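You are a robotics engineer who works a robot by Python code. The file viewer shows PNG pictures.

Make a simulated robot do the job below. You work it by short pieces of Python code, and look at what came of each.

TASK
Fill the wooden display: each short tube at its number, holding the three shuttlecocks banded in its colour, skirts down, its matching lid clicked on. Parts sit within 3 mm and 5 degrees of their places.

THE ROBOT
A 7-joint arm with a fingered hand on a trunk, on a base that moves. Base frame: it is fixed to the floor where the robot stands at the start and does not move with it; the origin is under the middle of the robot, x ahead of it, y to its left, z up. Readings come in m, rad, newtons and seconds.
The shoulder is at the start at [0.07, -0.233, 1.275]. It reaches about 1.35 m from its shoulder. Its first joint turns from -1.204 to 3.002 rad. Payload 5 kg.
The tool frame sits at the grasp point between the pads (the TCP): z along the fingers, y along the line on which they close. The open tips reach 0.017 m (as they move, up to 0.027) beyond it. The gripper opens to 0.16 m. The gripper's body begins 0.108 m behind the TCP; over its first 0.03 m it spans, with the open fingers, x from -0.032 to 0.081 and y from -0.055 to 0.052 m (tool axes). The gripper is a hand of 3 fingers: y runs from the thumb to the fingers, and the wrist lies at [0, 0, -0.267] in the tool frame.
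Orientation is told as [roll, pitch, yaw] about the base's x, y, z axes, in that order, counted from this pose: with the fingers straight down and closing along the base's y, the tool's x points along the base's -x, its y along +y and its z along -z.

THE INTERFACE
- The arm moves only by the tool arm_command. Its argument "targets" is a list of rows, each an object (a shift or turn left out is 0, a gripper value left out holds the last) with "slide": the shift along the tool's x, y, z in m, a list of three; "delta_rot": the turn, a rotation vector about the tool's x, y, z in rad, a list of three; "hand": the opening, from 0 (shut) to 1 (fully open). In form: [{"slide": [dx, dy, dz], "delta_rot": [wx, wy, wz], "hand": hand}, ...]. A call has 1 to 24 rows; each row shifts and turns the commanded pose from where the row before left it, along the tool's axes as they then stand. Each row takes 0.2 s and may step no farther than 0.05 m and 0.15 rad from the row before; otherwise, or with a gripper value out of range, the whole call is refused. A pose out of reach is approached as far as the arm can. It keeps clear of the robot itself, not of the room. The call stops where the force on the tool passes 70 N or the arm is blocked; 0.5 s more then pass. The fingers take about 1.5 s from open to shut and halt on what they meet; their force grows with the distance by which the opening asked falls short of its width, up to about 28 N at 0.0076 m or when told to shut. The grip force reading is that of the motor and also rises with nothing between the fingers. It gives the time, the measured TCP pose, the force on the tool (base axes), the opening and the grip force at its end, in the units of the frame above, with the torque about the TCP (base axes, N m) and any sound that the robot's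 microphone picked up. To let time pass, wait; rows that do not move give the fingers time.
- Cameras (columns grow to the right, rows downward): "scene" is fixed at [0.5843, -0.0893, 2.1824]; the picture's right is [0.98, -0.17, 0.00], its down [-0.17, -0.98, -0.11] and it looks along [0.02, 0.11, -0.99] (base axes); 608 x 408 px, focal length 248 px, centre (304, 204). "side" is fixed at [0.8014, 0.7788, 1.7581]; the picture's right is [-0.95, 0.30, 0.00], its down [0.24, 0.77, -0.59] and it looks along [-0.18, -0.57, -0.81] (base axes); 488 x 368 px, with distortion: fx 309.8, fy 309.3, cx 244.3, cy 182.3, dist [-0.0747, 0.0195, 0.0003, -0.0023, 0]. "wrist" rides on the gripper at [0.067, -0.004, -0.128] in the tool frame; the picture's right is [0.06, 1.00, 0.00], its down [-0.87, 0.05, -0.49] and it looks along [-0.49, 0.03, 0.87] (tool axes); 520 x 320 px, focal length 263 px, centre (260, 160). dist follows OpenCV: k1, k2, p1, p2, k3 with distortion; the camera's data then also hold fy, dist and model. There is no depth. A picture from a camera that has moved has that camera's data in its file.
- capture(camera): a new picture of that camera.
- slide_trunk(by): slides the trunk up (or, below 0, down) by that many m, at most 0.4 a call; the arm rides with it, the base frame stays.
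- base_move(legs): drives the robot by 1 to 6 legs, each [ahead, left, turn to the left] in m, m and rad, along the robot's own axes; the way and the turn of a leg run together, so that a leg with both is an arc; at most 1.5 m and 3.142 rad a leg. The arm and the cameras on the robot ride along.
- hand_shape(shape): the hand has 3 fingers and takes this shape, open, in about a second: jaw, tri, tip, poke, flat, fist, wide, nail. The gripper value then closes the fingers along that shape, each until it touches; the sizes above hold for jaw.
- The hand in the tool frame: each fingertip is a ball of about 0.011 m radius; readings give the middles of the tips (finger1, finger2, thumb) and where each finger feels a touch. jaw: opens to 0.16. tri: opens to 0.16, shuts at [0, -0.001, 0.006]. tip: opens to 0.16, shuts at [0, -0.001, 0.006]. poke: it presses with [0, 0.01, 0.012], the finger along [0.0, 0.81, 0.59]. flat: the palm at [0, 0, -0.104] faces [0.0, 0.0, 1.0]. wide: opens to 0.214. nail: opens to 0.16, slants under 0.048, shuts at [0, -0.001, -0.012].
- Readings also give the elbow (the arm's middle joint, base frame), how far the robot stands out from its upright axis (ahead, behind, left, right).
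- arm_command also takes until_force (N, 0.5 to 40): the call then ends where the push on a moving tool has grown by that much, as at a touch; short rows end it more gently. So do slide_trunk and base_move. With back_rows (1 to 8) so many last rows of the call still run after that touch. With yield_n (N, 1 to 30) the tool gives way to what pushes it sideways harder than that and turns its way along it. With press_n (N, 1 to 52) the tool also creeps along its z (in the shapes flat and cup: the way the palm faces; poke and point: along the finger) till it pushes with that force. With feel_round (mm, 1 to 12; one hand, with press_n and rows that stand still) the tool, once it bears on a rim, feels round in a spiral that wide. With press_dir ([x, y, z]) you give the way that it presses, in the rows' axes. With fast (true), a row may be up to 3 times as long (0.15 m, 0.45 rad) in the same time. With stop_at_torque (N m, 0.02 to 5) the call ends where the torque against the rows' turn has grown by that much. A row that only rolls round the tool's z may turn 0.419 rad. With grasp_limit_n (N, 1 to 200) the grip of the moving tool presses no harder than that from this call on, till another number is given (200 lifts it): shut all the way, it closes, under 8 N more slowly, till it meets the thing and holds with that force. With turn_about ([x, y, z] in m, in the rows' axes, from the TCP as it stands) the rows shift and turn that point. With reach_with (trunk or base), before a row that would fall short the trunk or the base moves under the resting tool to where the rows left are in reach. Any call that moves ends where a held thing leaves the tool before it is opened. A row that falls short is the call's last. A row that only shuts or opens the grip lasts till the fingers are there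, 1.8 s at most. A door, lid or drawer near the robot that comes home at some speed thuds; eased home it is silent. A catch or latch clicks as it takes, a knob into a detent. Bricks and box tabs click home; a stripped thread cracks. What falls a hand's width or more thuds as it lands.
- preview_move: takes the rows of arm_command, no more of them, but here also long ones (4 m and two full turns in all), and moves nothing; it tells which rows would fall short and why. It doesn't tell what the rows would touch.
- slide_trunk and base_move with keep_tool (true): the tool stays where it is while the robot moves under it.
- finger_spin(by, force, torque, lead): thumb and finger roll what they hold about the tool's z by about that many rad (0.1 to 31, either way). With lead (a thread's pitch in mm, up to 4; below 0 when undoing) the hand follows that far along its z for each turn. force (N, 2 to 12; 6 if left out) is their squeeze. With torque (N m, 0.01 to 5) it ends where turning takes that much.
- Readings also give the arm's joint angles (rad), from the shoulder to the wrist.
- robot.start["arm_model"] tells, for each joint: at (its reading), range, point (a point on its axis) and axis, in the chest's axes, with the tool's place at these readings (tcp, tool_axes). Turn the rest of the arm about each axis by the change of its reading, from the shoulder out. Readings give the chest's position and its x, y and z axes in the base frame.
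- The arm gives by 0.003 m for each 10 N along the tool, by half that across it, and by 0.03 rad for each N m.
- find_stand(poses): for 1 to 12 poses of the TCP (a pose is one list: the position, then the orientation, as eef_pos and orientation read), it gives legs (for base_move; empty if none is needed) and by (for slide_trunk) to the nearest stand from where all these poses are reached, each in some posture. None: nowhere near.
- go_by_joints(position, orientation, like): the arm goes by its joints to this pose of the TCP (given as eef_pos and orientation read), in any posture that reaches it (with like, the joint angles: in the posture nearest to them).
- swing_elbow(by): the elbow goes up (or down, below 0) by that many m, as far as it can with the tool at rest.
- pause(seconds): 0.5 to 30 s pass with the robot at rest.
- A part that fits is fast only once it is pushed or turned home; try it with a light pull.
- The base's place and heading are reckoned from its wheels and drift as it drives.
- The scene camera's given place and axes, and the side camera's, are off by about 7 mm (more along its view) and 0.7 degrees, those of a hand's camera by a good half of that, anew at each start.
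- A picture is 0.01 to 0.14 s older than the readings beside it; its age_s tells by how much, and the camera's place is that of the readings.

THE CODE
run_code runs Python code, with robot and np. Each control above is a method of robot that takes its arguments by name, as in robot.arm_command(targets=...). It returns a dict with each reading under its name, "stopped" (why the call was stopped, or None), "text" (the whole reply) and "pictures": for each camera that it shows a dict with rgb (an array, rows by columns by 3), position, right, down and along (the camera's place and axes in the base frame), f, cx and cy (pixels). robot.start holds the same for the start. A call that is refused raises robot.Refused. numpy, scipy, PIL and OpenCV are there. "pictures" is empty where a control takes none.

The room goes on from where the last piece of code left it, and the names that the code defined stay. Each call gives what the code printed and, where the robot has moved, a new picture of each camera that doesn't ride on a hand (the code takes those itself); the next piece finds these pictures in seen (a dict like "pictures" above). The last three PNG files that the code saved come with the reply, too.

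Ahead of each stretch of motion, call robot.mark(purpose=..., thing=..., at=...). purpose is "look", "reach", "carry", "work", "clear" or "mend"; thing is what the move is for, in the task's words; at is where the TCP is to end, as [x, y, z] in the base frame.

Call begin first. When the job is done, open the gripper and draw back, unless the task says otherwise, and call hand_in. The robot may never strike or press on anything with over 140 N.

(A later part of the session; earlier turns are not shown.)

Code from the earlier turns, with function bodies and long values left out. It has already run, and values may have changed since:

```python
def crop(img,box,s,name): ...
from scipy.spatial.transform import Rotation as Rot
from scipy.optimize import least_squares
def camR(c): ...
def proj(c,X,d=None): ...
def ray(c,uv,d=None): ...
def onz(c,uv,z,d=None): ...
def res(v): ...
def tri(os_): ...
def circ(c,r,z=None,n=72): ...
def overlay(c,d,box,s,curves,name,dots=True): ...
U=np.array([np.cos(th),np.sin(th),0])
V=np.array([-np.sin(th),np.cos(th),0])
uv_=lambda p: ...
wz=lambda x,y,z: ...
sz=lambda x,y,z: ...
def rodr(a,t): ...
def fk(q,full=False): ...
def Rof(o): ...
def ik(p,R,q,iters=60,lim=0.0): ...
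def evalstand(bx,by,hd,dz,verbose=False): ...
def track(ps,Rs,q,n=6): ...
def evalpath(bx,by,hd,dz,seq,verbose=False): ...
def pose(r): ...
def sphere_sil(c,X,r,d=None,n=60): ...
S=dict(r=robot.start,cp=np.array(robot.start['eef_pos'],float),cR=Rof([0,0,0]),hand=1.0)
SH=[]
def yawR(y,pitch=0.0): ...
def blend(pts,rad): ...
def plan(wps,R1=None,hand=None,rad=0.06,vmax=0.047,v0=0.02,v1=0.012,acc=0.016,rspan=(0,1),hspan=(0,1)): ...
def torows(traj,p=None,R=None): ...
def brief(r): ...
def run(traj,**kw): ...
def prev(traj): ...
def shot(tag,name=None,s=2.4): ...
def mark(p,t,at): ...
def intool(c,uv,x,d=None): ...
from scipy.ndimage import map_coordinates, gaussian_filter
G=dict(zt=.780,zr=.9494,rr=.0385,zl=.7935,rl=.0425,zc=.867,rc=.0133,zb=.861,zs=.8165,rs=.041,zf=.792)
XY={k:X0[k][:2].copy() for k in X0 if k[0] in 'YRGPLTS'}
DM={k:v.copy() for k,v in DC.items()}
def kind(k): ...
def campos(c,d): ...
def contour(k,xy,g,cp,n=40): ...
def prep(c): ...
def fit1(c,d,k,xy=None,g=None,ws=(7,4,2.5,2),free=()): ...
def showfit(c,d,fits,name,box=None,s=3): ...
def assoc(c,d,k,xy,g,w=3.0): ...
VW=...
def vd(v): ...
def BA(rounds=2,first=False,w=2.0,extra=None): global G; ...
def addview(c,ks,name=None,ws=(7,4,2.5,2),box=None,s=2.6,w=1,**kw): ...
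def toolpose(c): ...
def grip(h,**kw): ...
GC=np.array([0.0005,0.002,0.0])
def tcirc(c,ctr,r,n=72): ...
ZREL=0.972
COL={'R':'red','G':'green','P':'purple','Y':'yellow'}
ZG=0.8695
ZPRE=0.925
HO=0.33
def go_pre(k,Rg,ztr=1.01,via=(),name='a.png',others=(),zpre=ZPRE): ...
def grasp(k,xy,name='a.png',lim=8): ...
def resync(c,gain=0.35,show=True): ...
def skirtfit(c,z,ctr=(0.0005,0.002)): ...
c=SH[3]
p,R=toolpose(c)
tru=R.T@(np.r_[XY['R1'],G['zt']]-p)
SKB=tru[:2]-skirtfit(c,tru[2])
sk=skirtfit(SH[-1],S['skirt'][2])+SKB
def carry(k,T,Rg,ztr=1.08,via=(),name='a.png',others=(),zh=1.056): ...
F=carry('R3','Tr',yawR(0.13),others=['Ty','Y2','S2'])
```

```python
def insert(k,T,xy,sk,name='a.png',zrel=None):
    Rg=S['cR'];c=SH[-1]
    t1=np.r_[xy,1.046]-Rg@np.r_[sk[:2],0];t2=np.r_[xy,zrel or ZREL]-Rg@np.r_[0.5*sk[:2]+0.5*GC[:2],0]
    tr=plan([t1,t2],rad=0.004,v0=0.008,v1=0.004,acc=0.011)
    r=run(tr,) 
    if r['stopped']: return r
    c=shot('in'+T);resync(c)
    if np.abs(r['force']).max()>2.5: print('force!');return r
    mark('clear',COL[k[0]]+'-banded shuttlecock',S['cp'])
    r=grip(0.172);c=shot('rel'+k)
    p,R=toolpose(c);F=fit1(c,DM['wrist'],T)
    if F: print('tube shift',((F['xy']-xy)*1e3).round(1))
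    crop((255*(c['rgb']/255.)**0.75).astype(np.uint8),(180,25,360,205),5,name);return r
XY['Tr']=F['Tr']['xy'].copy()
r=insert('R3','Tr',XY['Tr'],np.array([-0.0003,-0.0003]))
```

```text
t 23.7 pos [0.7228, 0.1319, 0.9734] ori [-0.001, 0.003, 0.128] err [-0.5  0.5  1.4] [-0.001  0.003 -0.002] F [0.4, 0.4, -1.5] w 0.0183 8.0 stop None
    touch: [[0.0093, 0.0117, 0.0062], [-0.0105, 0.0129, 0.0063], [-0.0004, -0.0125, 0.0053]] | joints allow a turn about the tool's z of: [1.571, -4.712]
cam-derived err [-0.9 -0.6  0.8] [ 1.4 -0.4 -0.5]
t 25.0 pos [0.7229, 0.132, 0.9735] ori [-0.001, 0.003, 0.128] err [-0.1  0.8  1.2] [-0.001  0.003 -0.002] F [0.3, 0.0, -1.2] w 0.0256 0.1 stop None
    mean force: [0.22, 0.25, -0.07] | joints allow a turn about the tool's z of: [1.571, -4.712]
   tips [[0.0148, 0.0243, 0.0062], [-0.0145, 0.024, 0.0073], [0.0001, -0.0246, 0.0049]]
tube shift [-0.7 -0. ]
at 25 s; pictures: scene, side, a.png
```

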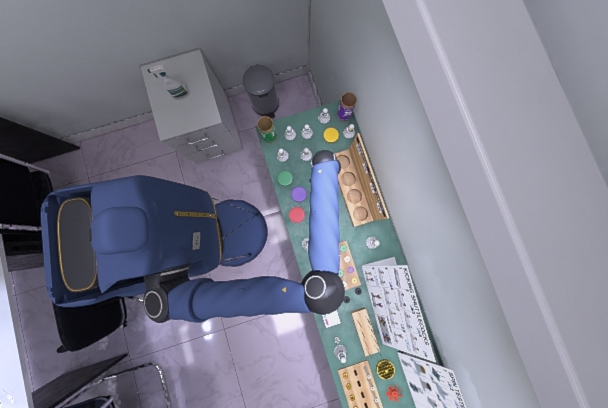

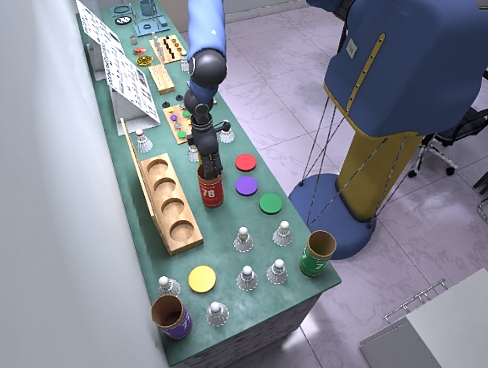

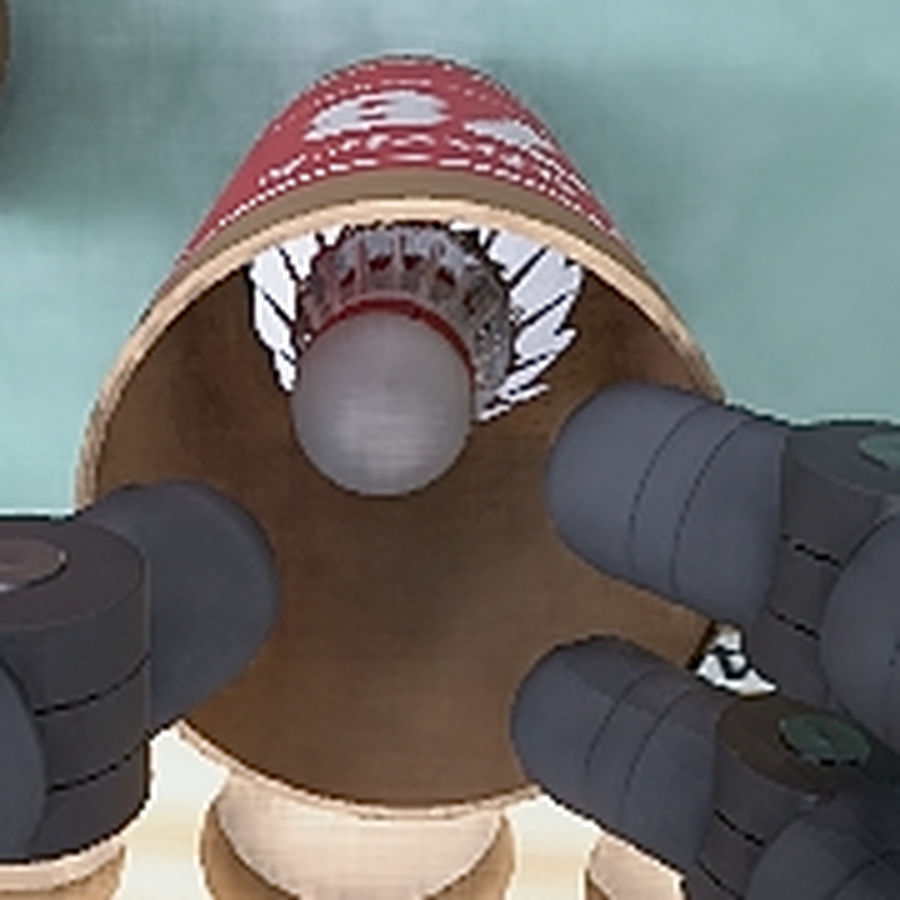

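```python
def cork3d(c,uv,rpx):
    # fit a sphere silhouette from a rough centre/radius in px
    prep(c);d=DM['wrist'];o,v=ray(c,uv,d);X=o+v*G['rc']*c['f']/rpx
    for w_ in (3,2,1.5):
        sp=sphere_sil(c,X,G['rc'],d,n=60);u=proj(c,sp,d);ce=u.mean(0);nr=(u-ce)/np.linalg.norm(u-ce,axis=1)[:,None]
        s=np.arange(-w_-1,w_+1.01,0.25);pts=u[:,None]+s[None,:,None]*nr[:,None]
        pr=map_coordinates(c['sm'][...,2],[pts[...,1]-.5,pts[...,0]-.5],order=1);g=pr[:,2:-6]-pr[:,6:-2];j=g.argmax(1);ok=(g.max(1)>6)&(sp[:,2]>X[2]-0.0005)
        e=u+s[4:-4][j][:,None]*nr
        X=least_squares(lambda x:((proj(c,sphere_sil(c,x*1e-3,G['rc'],d,n=60),d)-e)*nr).sum(1)[ok],X*1e3,loss='soft_l1',f_scale=.3).x*1e-3
    return X
rel=[c for c in SH if c['tag'].startswith('rel')]
for c,uv,rp in [(rel[0],(180+502/6,25+422/6),15.5),(rel[1],(180+382/5,25+403/5),18)]:
    X=cork3d(c,uv,rp);print(X.round(4),((X[:2]-XY['Tr'])*1e3).round(1))
print('card',[uv_(onz(SH[-4],np.array(p_)/2.6,G['zt'],DM['wrist'])) for p_ in [(0,0)]])
cR3=[c for c in SH if c['tag']=='preR3'][0]
print('card',[uv_(onz(cR3,np.array(p_)/2.6,G['zt'],DM['wrist'])) for p_ in [(478,620),(482,820)]], uv_(np.r_[XY['R2'],0]), uv_(onz(cR3,np.array((863,670))/2.6,G['zt'],DM['wrist'])))
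```

```text
[0.7217 0.1299 0.8778] [-1.4 -2.3]
[0.7223 0.1277 0.9068] [-0.8 -4.5]
card [array([ 0.5238, -0.5318,  0.7869])]
card [array([ 0.8048, -0.4418,  0.7869]), array([ 0.9944, -0.4536,  0.7869])] [ 0.9029 -0.3427  0.    ] [ 0.8295 -0.2262  0.7869]
at 25 s; pictures: none, as the robot has not moved
```

```python
def W(u,v,z): return u*U+v*V+np.array([0,0,z])
F=go_pre('R2',yawR(-0.57),via=[W(0.80,-0.25,1.01)],others=['S4','P3'])
print(S['r']['elbow'],S['r']['joint angles'])
```

```text
t 28.2 pos [0.9416, -0.2251, 0.9243] ori [0.0, 0.001, -0.569] err [ 2.4 -1.1 -0.7] [0.001 0.001 0.001] F [0.1, 0.3, 0.7] w 0.0518 0.0 stop None
    joints allow a turn about the tool's z of: [1.571, -4.538]
cam-derived err [ 0.9 -1.4 -1.6] [-0.9 -2.   2.2]
preR2 {'R2': ((0.3, 2.9), 25, 0.09)}
[0.5759, -0.4286, 1.4238] [1.902, 0.408, -2.213, 1.299, -1.157, 0.419, 1.449]
at 28 s; pictures: scene, side, a.png
```

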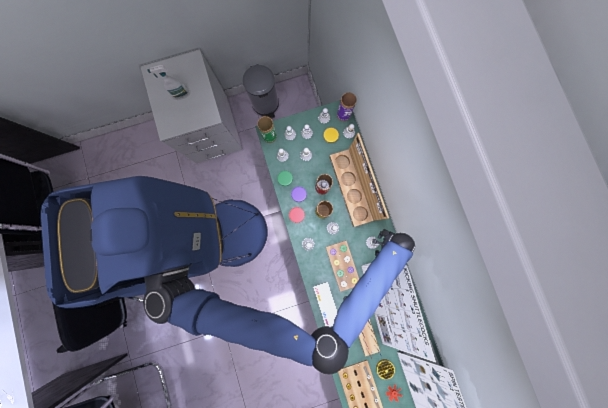

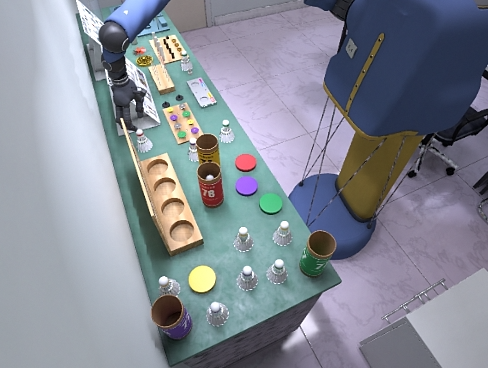

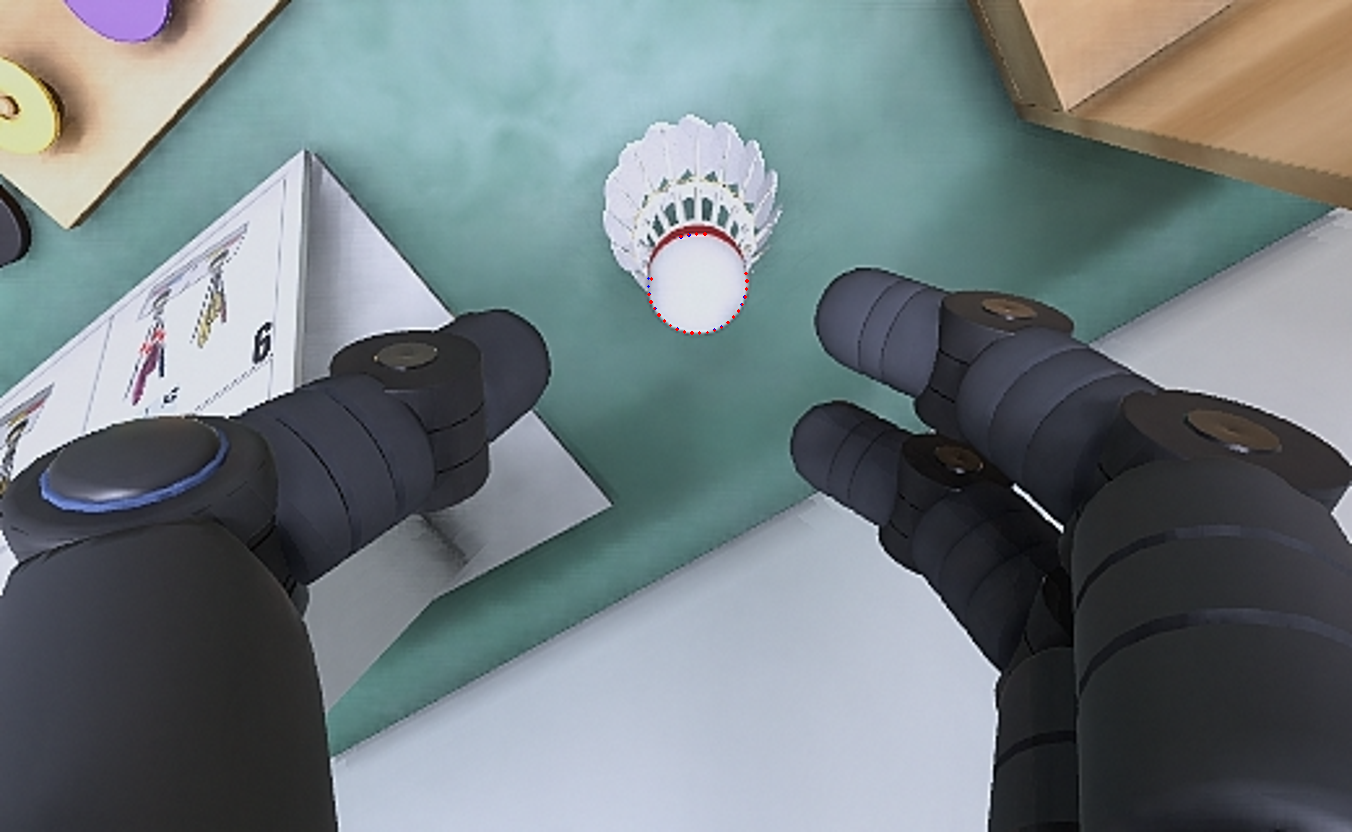

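```python
c=SH[-1]
print('back edge',[uv_(onz(c,np.array(p_)/2.6,G['zt'],DM['wrist'])) for p_ in [(335,757),(800,498),(1335,208)]])
print('board',[uv_(onz(c,np.array(p_)/2.6,z_,DM['wrist'])) for p_,z_ in [((1066,110),G['zs']),((1230,5),G['zs']),((1022,118),G['zt'])]], 'S4',uv_(np.r_[XY['S4'],0]))
def grasp(k,xy,name='a.png',lim=9):
    XY[k]=xy.copy();Rg=S['cR'];tgt=np.r_[xy,ZG]-Rg@GC
    tr=plan([np.r_[tgt[:2],0.90],tgt],rad=0.01,v0=0.016,v1=0.003,acc=0.011)
    tr.append((tr[-1][0],Rg,0.0))
    r=run(tr,grasp_limit_n=lim);c=shot('grip'+k);resync(c);p,R=toolpose(c)
    S['skirt']=R.T@(np.r_[xy,G['zt']]-p);sk=skirtfit(c,S['skirt'][2],S['skirt'][:2]*0.5+GC[:2]*.5)+SKB
    print('skirt pred',(S['skirt']*1e3).round(1),'meas',(sk*1e3).round(1));S['skirt'][:2]=sk
    overlay(c,DM['wrist'],(160,30,380,200),4,[(tcirc(c,S['skirt'],0.0335),'red')],name)
    return r['stopped'] is None and 0.016<r['grip_width']<0.023
ok=grasp('R2',F['R2']['xy'],'b.png')
if ok: F=carry('R2','Tr',yawR(0.0),via=[W(0.81,-0.24,1.08)],others=['Ty','Y2','S2'])
```

```text
back edge [array([ 1.0456, -0.7136,  0.7869]), array([ 1.0433, -0.3759,  0.7869]), array([ 1.0449, -0.1424,  0.7869])]
board [array([ 0.9382, -0.2255,  0.8233]), array([ 0.9389, -0.1779,  0.8233]), array([ 0.9456, -0.2259,  0.7869])] S4 [ 0.8839 -0.1708  0.    ]
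t 31.2 pos [0.94, -0.2196, 0.8697] ori [-0.002, 0.0, -0.565] err [0.6 1.5 0.2] [-0.002  0.001  0.005] F [-0.3, 0.2, 0.2] w 0.0184 6.5 stop None
    touch: [[0.0089, 0.0143, 0.0068], [-0.0095, 0.0152, 0.006], [-0.0002, -0.0091, 0.0052]] | joints allow a turn about the tool's z of: [1.745, -4.538]
cam-derived err [ 0.3 -0.3  0.3] [-0.2 -1.6  2.1]
skirt pred [ 1.   2.  82.9] meas [0.6 1.8]
t 34.9 pos [0.7236, 0.1336, 1.0557] ori [-0.002, 0.001, -0.003] err [-0.1  3.2 -0.3] [-0.002  0.001 -0.003] F [-0.9, -0.4, 0.5] w 0.0182 6.3 stop None
    touch: [[0.0087, 0.0131, 0.0063], [-0.0086, 0.0162, 0.006], [-0.0008, -0.0088, 0.005]] | joints allow a turn about the tool's z of: [1.396, -4.887]
cam-derived err [-0.2  2.1  0.5] [-0.3 -3.2 -5.2]
hovTr {'Tr': ((0.7, 0.2), 24, 0.31), 'Ty': ((0.2, 0.8), 34, 0.19), 'Y2': ((0.8, 1.1), 35, 0.1), 'S2': ((0.9, 0.6), 21, 0.1)}
rim in tool [ 0.000e+00 -1.000e-01  1.003e+02] skirt [ 0.6  1.8 82.9]
at 35 s; pictures: scene, side, b.png, a.png
```

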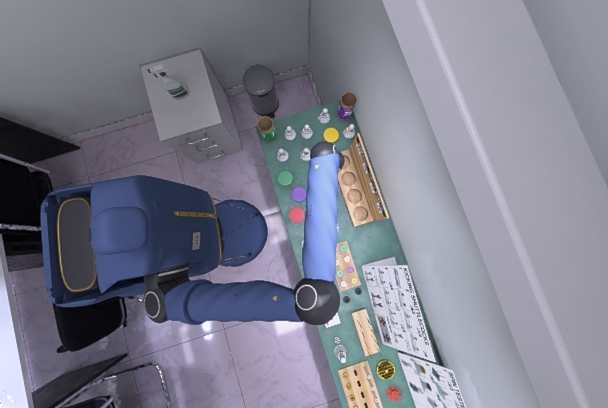

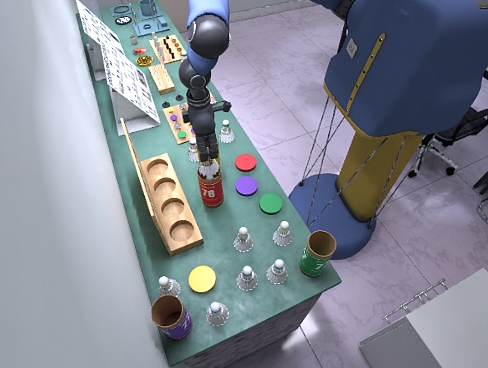

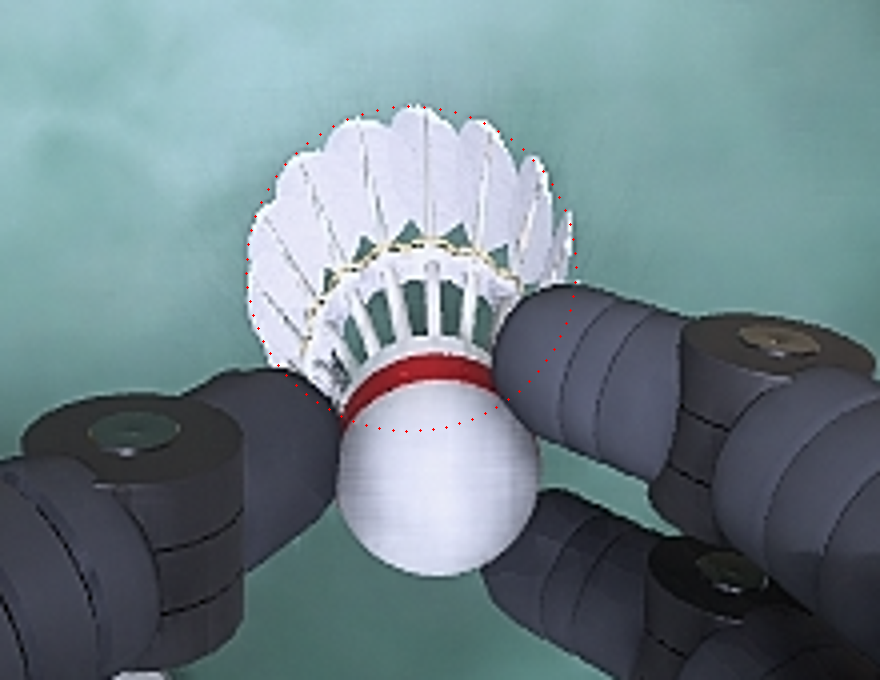

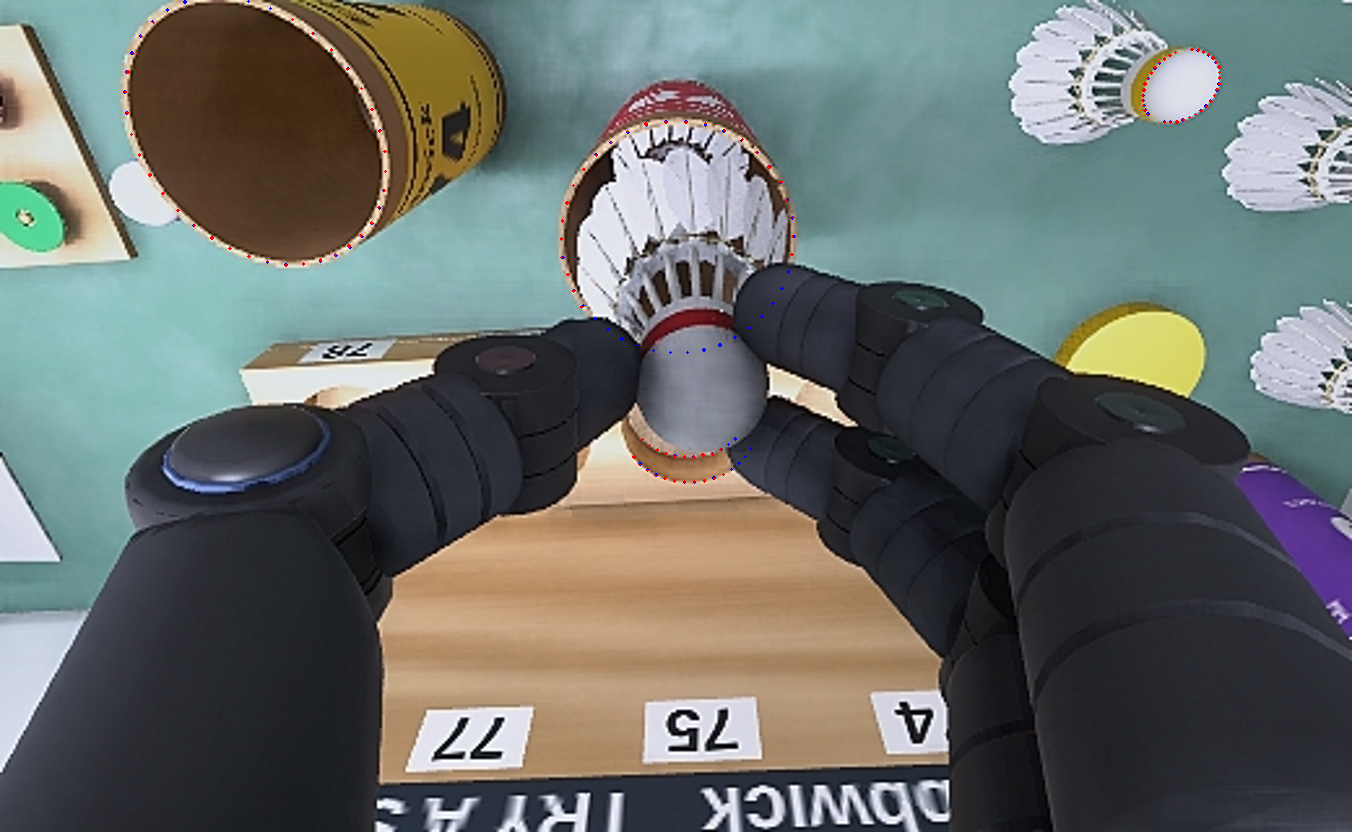

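```python
XY['Tr']=0.5*(F['Tr']['xy']+XY['Tr'])
r=insert('R2','Tr',XY['Tr'],S['skirt'])
```

```text
t 36.4 pos [0.7248, 0.1321, 0.9729] ori [-0.002, 0.002, -0.003] err [0.8 1.7 0.9] [-0.002  0.002 -0.003] F [0.3, -0.2, 0.3] w 0.0182 6.5 stop None
    touch: [[0.0089, 0.0144, 0.006], [-0.0087, 0.0161, 0.0062], [-0.0014, -0.0093, 0.0054]] | joints allow a turn about the tool's z of: [1.396, -4.887]
cam-derived err [1.5 0.2 0.4] [-0.1 -0.3 -4.5]
t 37.5 pos [0.7248, 0.1322, 0.9734] ori [-0.002, 0.001, -0.003] err [0.2 1.7 1.3] [-0.002  0.001 -0.003] F [0.7, 0.4, -0.2] w 0.0272 0.1 stop None
    mean force: [0.08, -0.03, 0.18] | joints allow a turn about the tool's z of: [1.396, -4.887]
   tips [[0.0149, 0.0241, 0.0058], [-0.0147, 0.025, 0.0048], [0.0004, -0.0257, 0.0048]]
tube shift [ 0.4 -0.4]
at 37 s; pictures: scene, side, a.png
```

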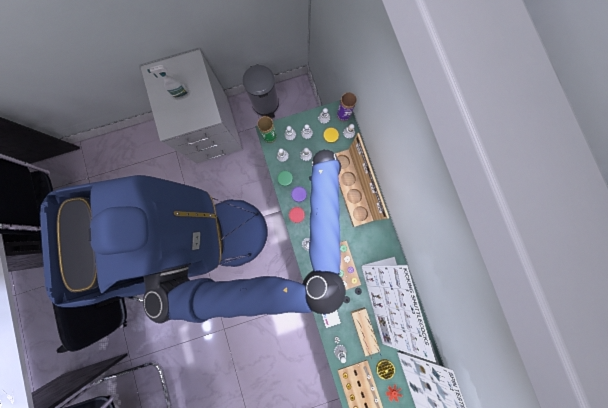

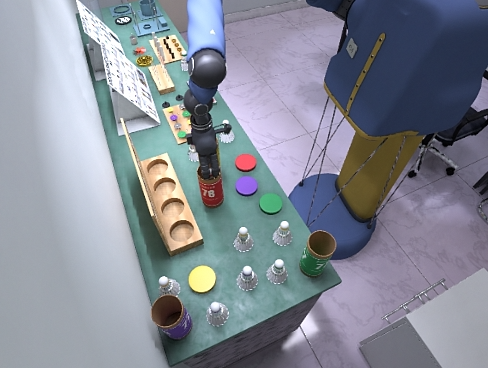

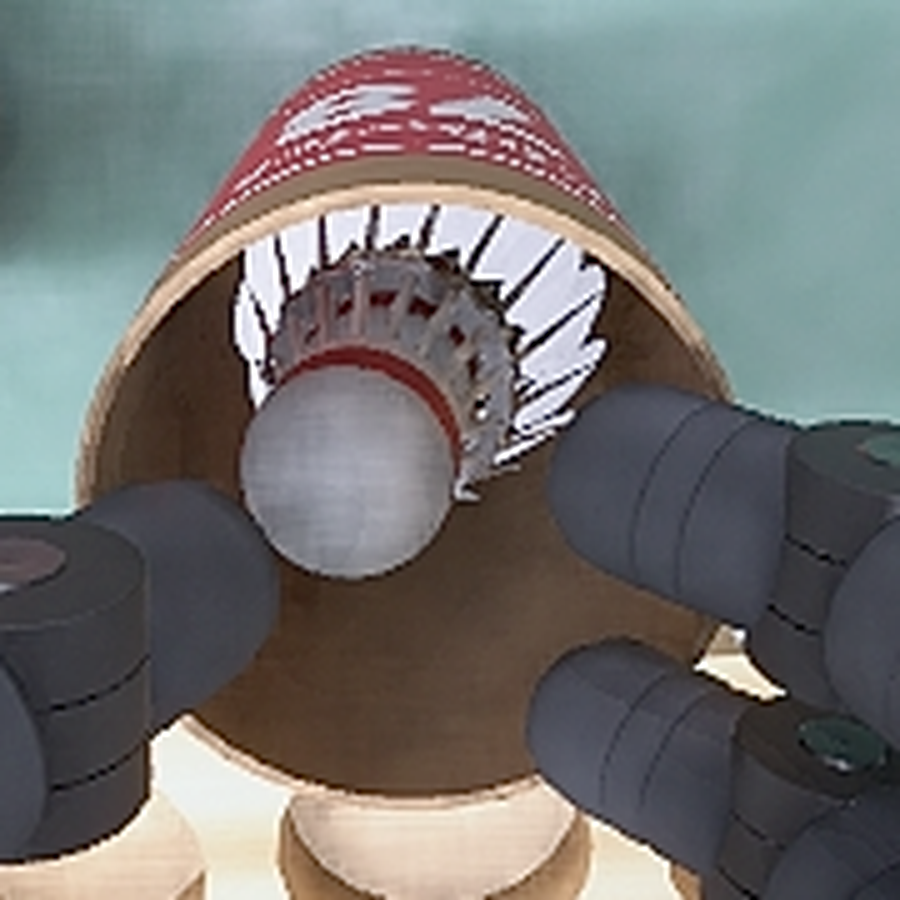

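```python
c=SH[-1];X3=cork3d(c,(180+350/5,25+470/5),21.8);print(X3.round(4),((X3[:2]-XY['Tr'])*1e3).round(1))
def shuttle_curves(c,X,ax):
    ax=np.array(ax,float);ax/=np.linalg.norm(ax);a=np.cross(ax,[1,0,0]);a/=np.linalg.norm(a);b=np.cross(ax,a);t=np.linspace(0,2*np.pi,72)
    ring=lambda r,h:X+ax*h+r*(np.outer(np.cos(t),a)+np.outer(np.sin(t),b))
    return [(ring(0.0335,-0.0833),'red'),(ring(0.0135,-0.0005),'cyan'),(ring(0.0135,-0.0075),'cyan'),(ring(0.0228,-0.044),'yellow')]
cg=dict(c);cg['rgb']=(255*(c['rgb']/255.)**0.7).astype(np.uint8)
overlay(cg,DM['wrist'],(205,50,325,160),9,shuttle_curves(c,X3,[0.0,-0.12,1]),'a.png')
c=SH[3];overlay(c,DM['wrist'],(205,45,325,180),8,shuttle_curves(c,cork3d(c,(140+643/5,40+530/5),25),[0.0,0,1]),'b.png')
print(cork3d(c,(140+643/5,40+530/5),25))
c=rel[1];cg=dict(c);cg['rgb']=(255*(c['rgb']/255.)**0.7).astype(np.uint8)
overlay(cg,DM['wrist'],(205,50,325,160),9,shuttle_curves(c,np.array([0.7223,0.1277,0.9068]),[0.0,-0.06,1]),'c.png')
```

```text
[0.7219 0.1236 0.9425] [-1.6 -8.7]
[0.66931435 0.22603408 0.8680783 ]
at 37 s; pictures: a.png, b.png, c.png
```

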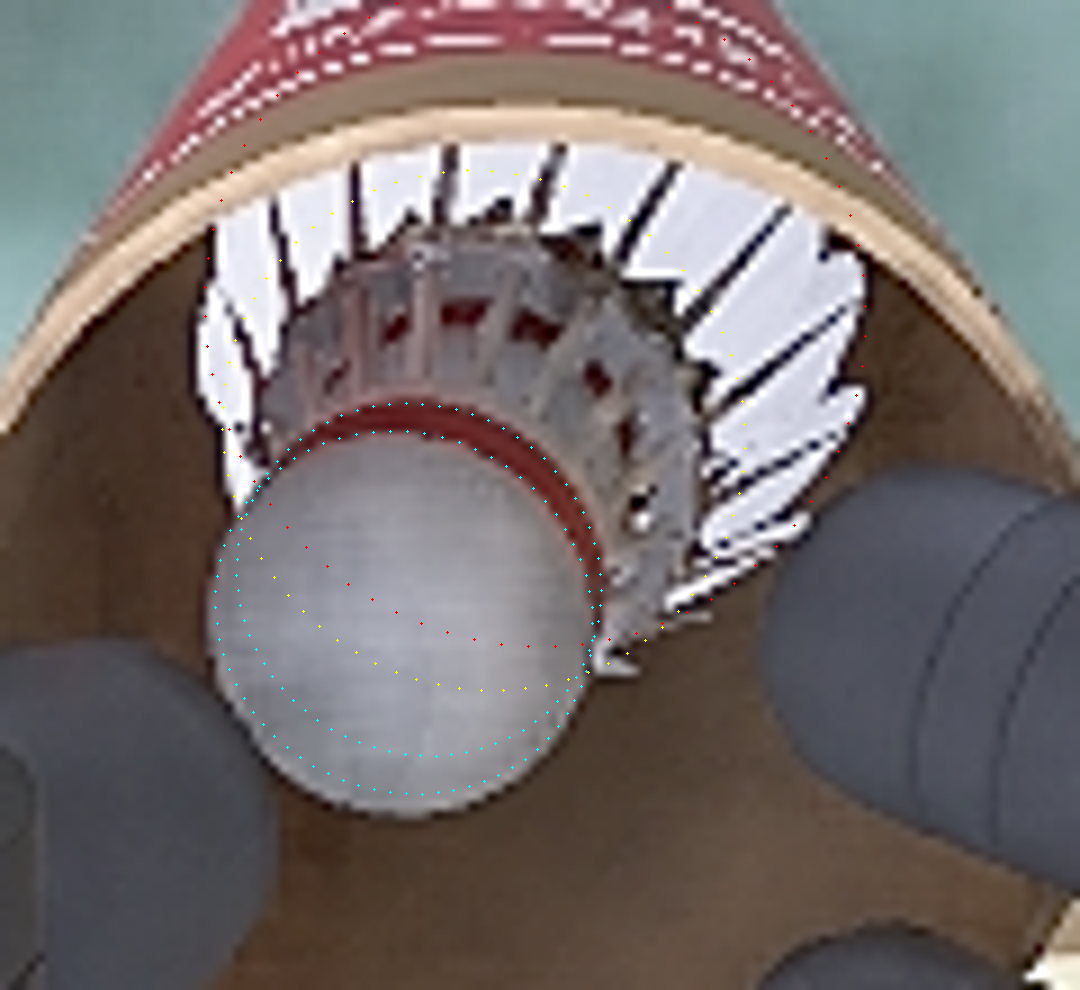

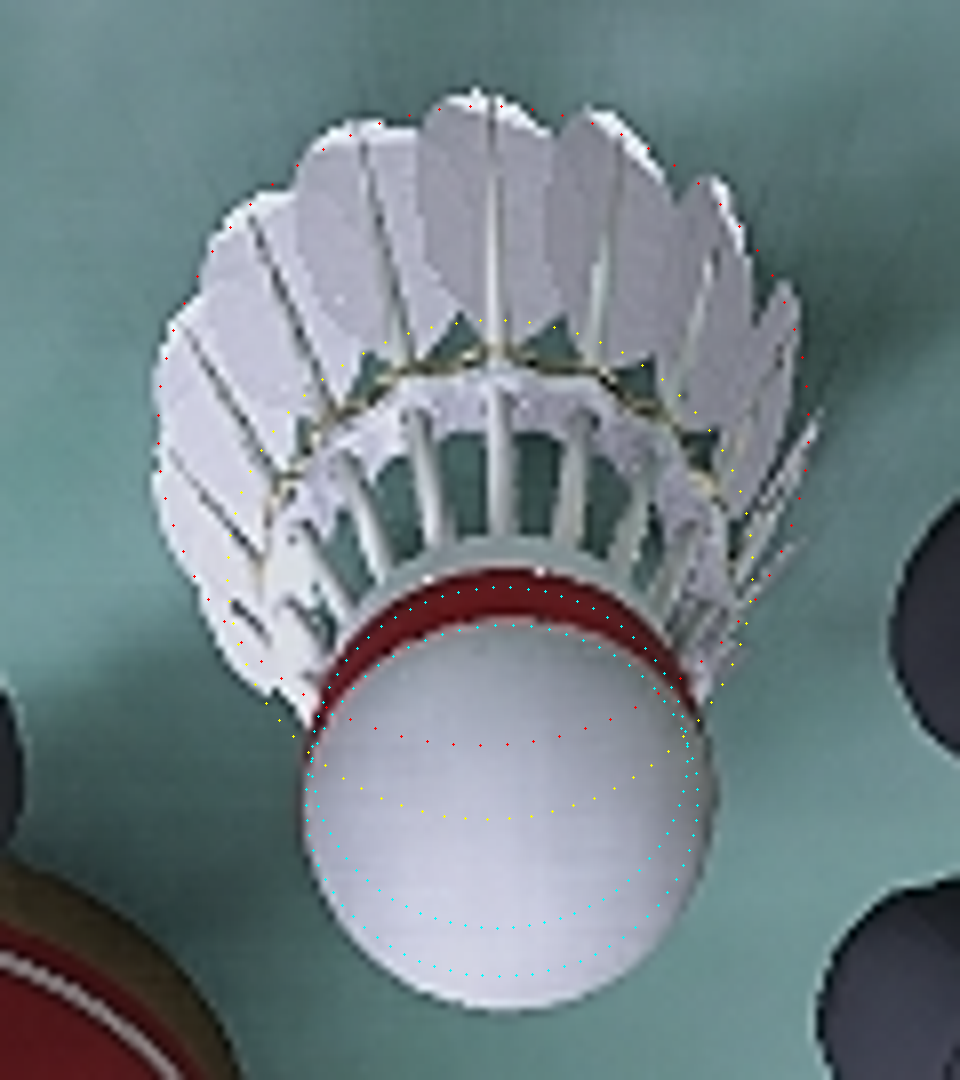

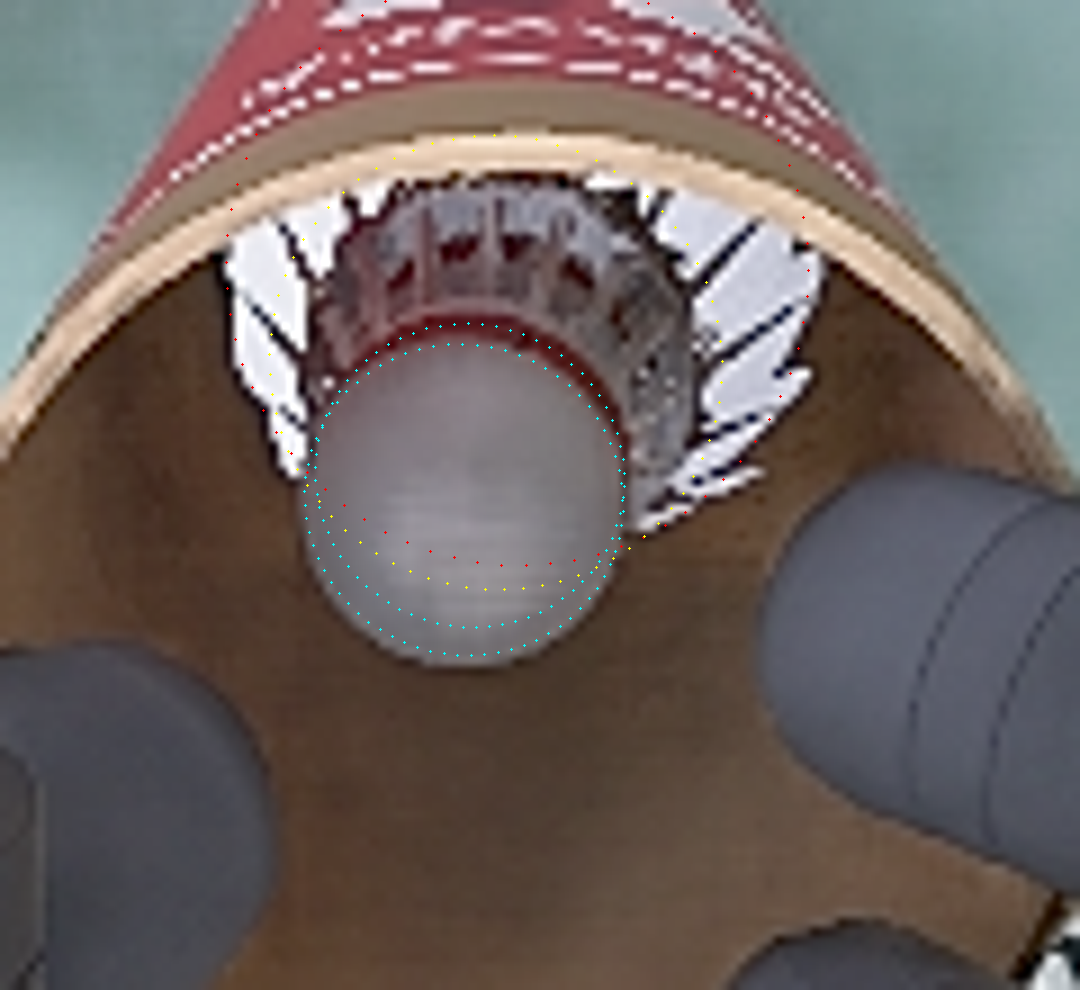

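```python
resync(SH[-1],gain=0.7)
Rg=S['cR'];tgt=np.r_[XY['Tr']+[-0.0003,-0.002],0.9655]
mark('mend','red-banded shuttlecock',tgt)
p0=S['cp'].copy()
tr=[(p0+(tgt-p0)*0.4,Rg,0.135),(p0+(tgt-p0)*0.8,Rg,0.125),(tgt,Rg,0.115),(tgt,Rg,0.09),(tgt,Rg,0.06)]
r=run(tr,grasp_limit_n=3);print(r['fingertips'])
c=shot('nudge');resync(c)
crop((255*(c['rgb']/255.)**0.75).astype(np.uint8),(180,25,360,205),5,'a.png')
p,R=toolpose(c);print(p,fit1(c,DM['wrist'],'Tr')['xy']-XY['Tr'])
```

```text
cam-derived err [1.  0.2 0.7] [ 0.4 -1.3 -4.5]
t 40.0 pos [0.7222, 0.1322, 0.966] ori [-0.002, 0.001, -0.003] err [-1.   1.9  0.5] [-0.002  0.001 -0.003] F [0.0, 0.0, -1.0] w 0.0099 0.1 stop None
    mean force: [-0.23, -0.15, -0.11] | joints allow a turn about the tool's z of: [1.396, -4.887]
[[0.014, 0.0149, 0.0061], [-0.0148, 0.0166, 0.0053], [0.0004, -0.0157, 0.0053]]
cam-derived err [-1.1  1.2 -0.2] [ 0.6 -3.3 -2.6]
[0.72203805 0.13150075 0.96532718] [-0.00083381  0.00022682]
at 40 s; pictures: scene, side, a.png
```

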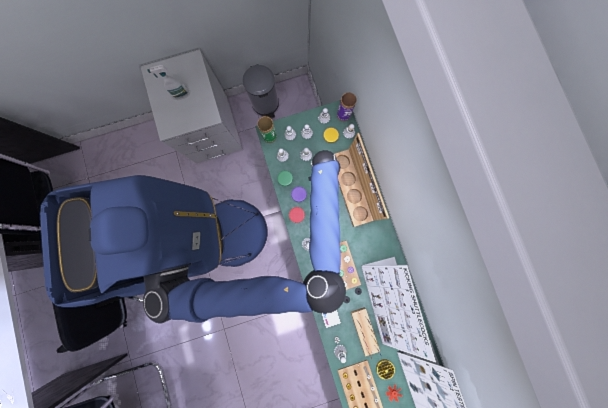

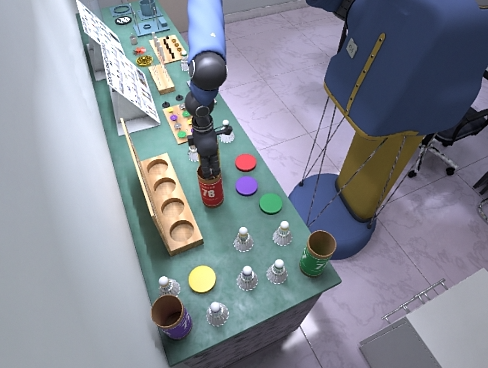

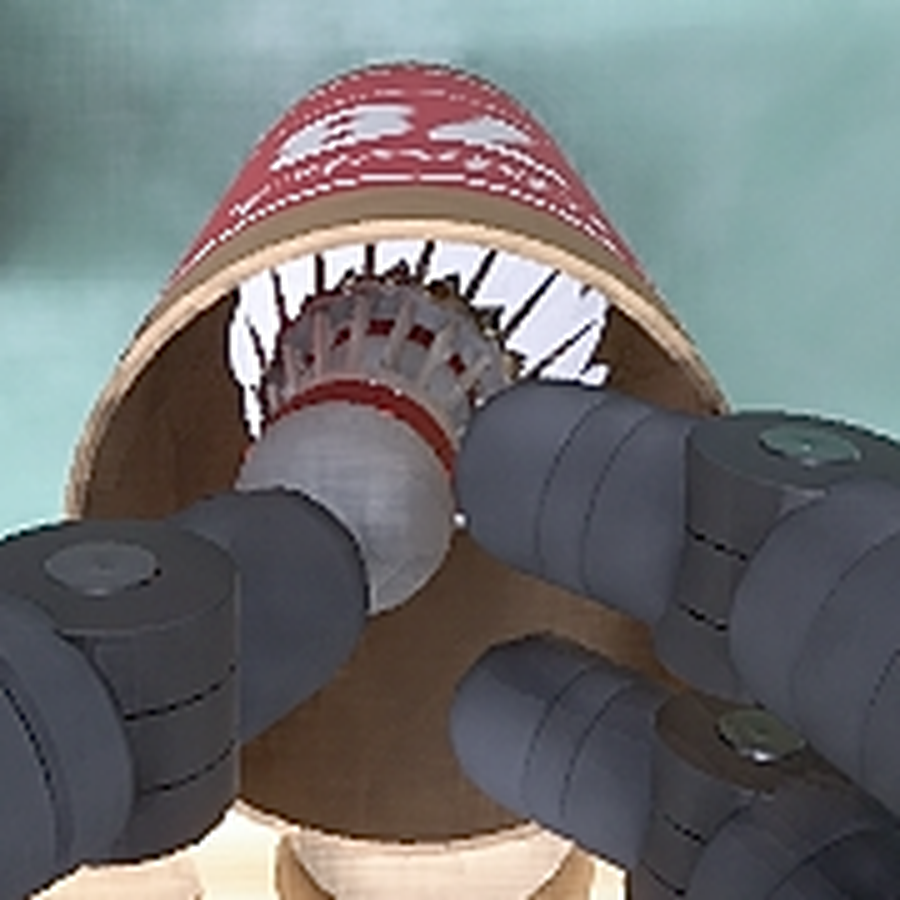

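```python
cin=[c for c in SH if c['tag']=='inTr'][-1];crel=[c for c in SH if c['tag']=='relR2'][-1];cn=SH[-1]
def circfit2d(c,uv,r0,angs):
    prep(c);uv=np.array(uv,float);r=r0
    for w_ in (3,2):
        a=np.radians(angs);nr=np.stack([np.cos(a),np.sin(a)],1);s=np.arange(-w_-1,w_+1.01,0.1);pts=uv+(r+s)[None,:,None]*nr[:,None]
        pr=map_coordinates(c['sm'][...,2],[pts[...,1]-.5,pts[...,0]-.5],order=1);g=pr[:,5:-15]-pr[:,15:-5];j=g.argmax(1);e=uv+(r+s[10:-10][j])[:,None]*nr
        f=least_squares(lambda v:np.linalg.norm(e-v[:2],axis=1)-v[2],[*uv,r],loss='soft_l1',f_scale=.3).x;uv,r=f[:2],f[2]
    return uv,r
an=np.r_[np.arange(70,125,4),np.arange(235,300,4)]
for c,uv,r0 in [(cin,(270,151),25),(crel,(250,119),21.8)]:
    uv,r=circfit2d(c,uv,r0,an);p,R=toolpose(c);o,v=ray(c,uv,DM['wrist']);print(c['tag'],uv,r,[(R.T@(o+v*rc*c['f']/r-p)*1e3).round(1) for rc in (.0130,.0135)],[(o+v*rc*c['f']/r).round(4) for rc in (.0130,.0135)])
crop((255*(cin['rgb']/255.)**0.75).astype(np.uint8),(180,25,360,205),5,'a.png')
# triangulate with side camera and scene
crop(seen['side']['rgb'],(185,140,235,200),14,'b.png')
```

```text
inTr [270.2111102  149.57284109] 24.657637041986046 [array([ 0.9,  5.1, -4.7]), array([-1.5,  5.5,  0.1])] [array([0.7247, 0.1358, 0.9771]), array([0.7271, 0.1362, 0.9723])]
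relR2 [249.05720581 119.21158515] 21.051166347616043 [array([ 6.1, -7.4, 23.9]), array([ 3.9, -7.5, 29.8])] [array([0.7195, 0.1234, 0.949 ]), array([0.7217, 0.1232, 0.9431])]
at 40 s; pictures: a.png, b.png
```

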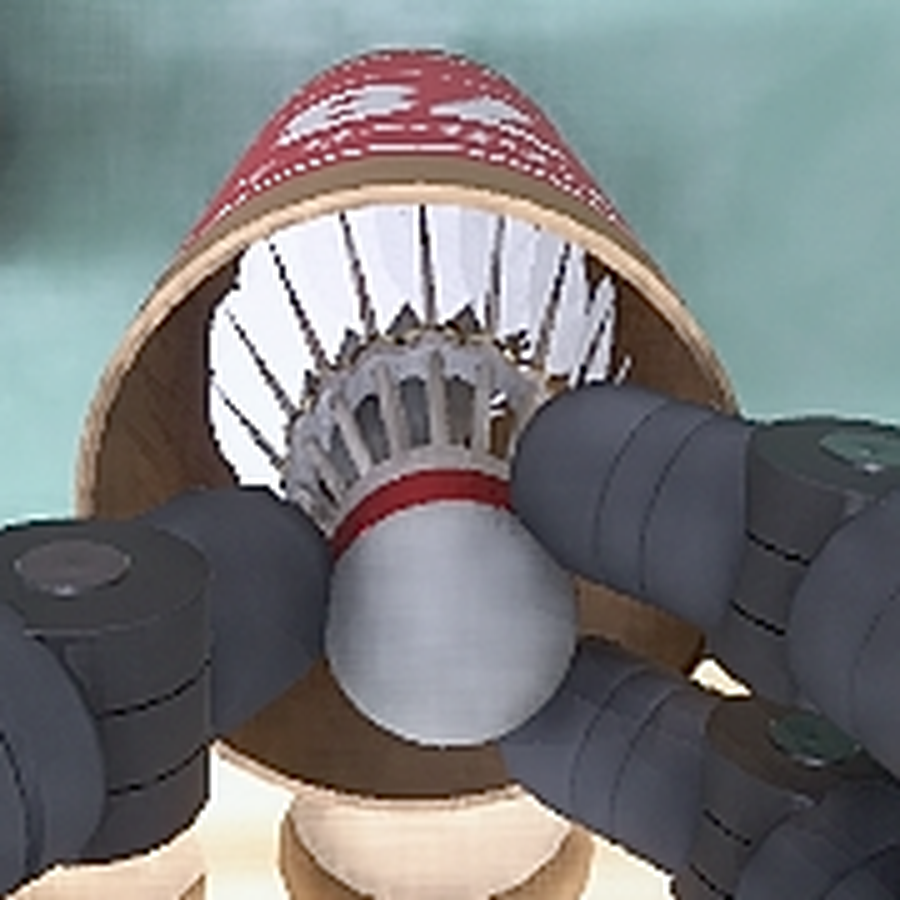

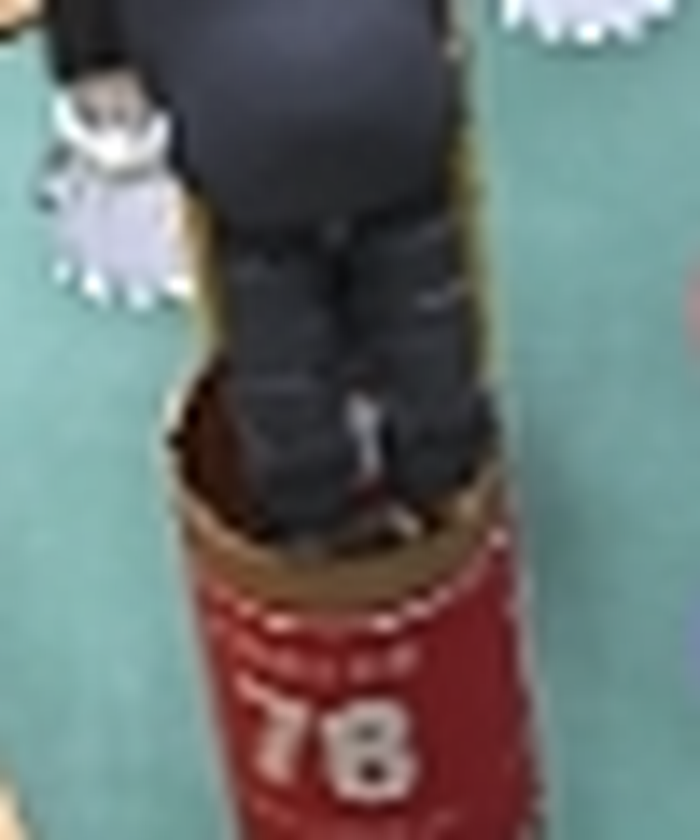

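```python
cg=dict(cn);cg['rgb']=(255*(cn['rgb']/255.)**0.7).astype(np.uint8)
p,R=toolpose(cn)
cv=[(sphere_sil(cn,np.array([0.7217,0.1232,0.9431]),0.0135,DM['wrist']),'red')]+[(sphere_sil(cn,p+R@np.array(t),0.010,DM['wrist']),'yellow') for t in cn['r']['fingertips']]
overlay(cg,DM['wrist'],(205,70,325,190),9,cv,'a.png')
print(cn['r']['text'])
# dome shape from the side-on view of Y2
c=[c for c in SH if c['tag']=='inTr'][0]
overlay(c,DM['wrist'],(410,20,520,110),10,[(sphere_sil(c,np.r_[XY['Y2'],G['zc']],G['rc'],DM['wrist']),'red')]+shuttle_curves(c,np.r_[XY['Y2'],G['zc']],[0,0,1]),'b.png')
c=[c for c in SH if c['tag']=='hovTr'][0]
overlay(c,DM['wrist'],(440,120,520,220),10,[(sphere_sil(c,np.r_[XY['P2'],G['zc']],G['rc'],DM['wrist']),'red')],'c.png')
```

```text
time: 40.0
eef_pos: [0.7222, 0.1322, 0.966]
orientation: [-0.002, 0.001, -0.003]
force: [0.0, 0.0, -1.0]
mean force: [-0.23, -0.15, -0.11]
ft_torque: [0.0, 0.0, 0.0]
grip_width: 0.0099
grasp_force: 0.1
shape: jaw
fingertips: [[0.014, 0.0149, 0.0061], [-0.0148, 0.0166, 0.0053], [0.0004, -0.0157, 0.0053]]
joint angles: [1.967, 0.096, -1.995, 1.691, -1.147, 0.342, 1.588]
elbow: [0.5934, -0.2529, 1.4773]
joints allow a turn about the tool's z of: [1.396, -4.887]
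trunk travel left (down, up): [-0.665, 0.275]
robot x, y, heading: [-0.004, 0.0021, -0.003]
stands out: [0.771, 0.28, 0.28, 0.334]
chest position: [0.0067, -0.0024, 1.2745]
chest axes: [[1.0, 0.0, -0.005], [0.0, 1.0, 0.0015], [0.005, -0.0015, 1.0]]
at 40 s; pictures: a.png, b.png, c.png
```

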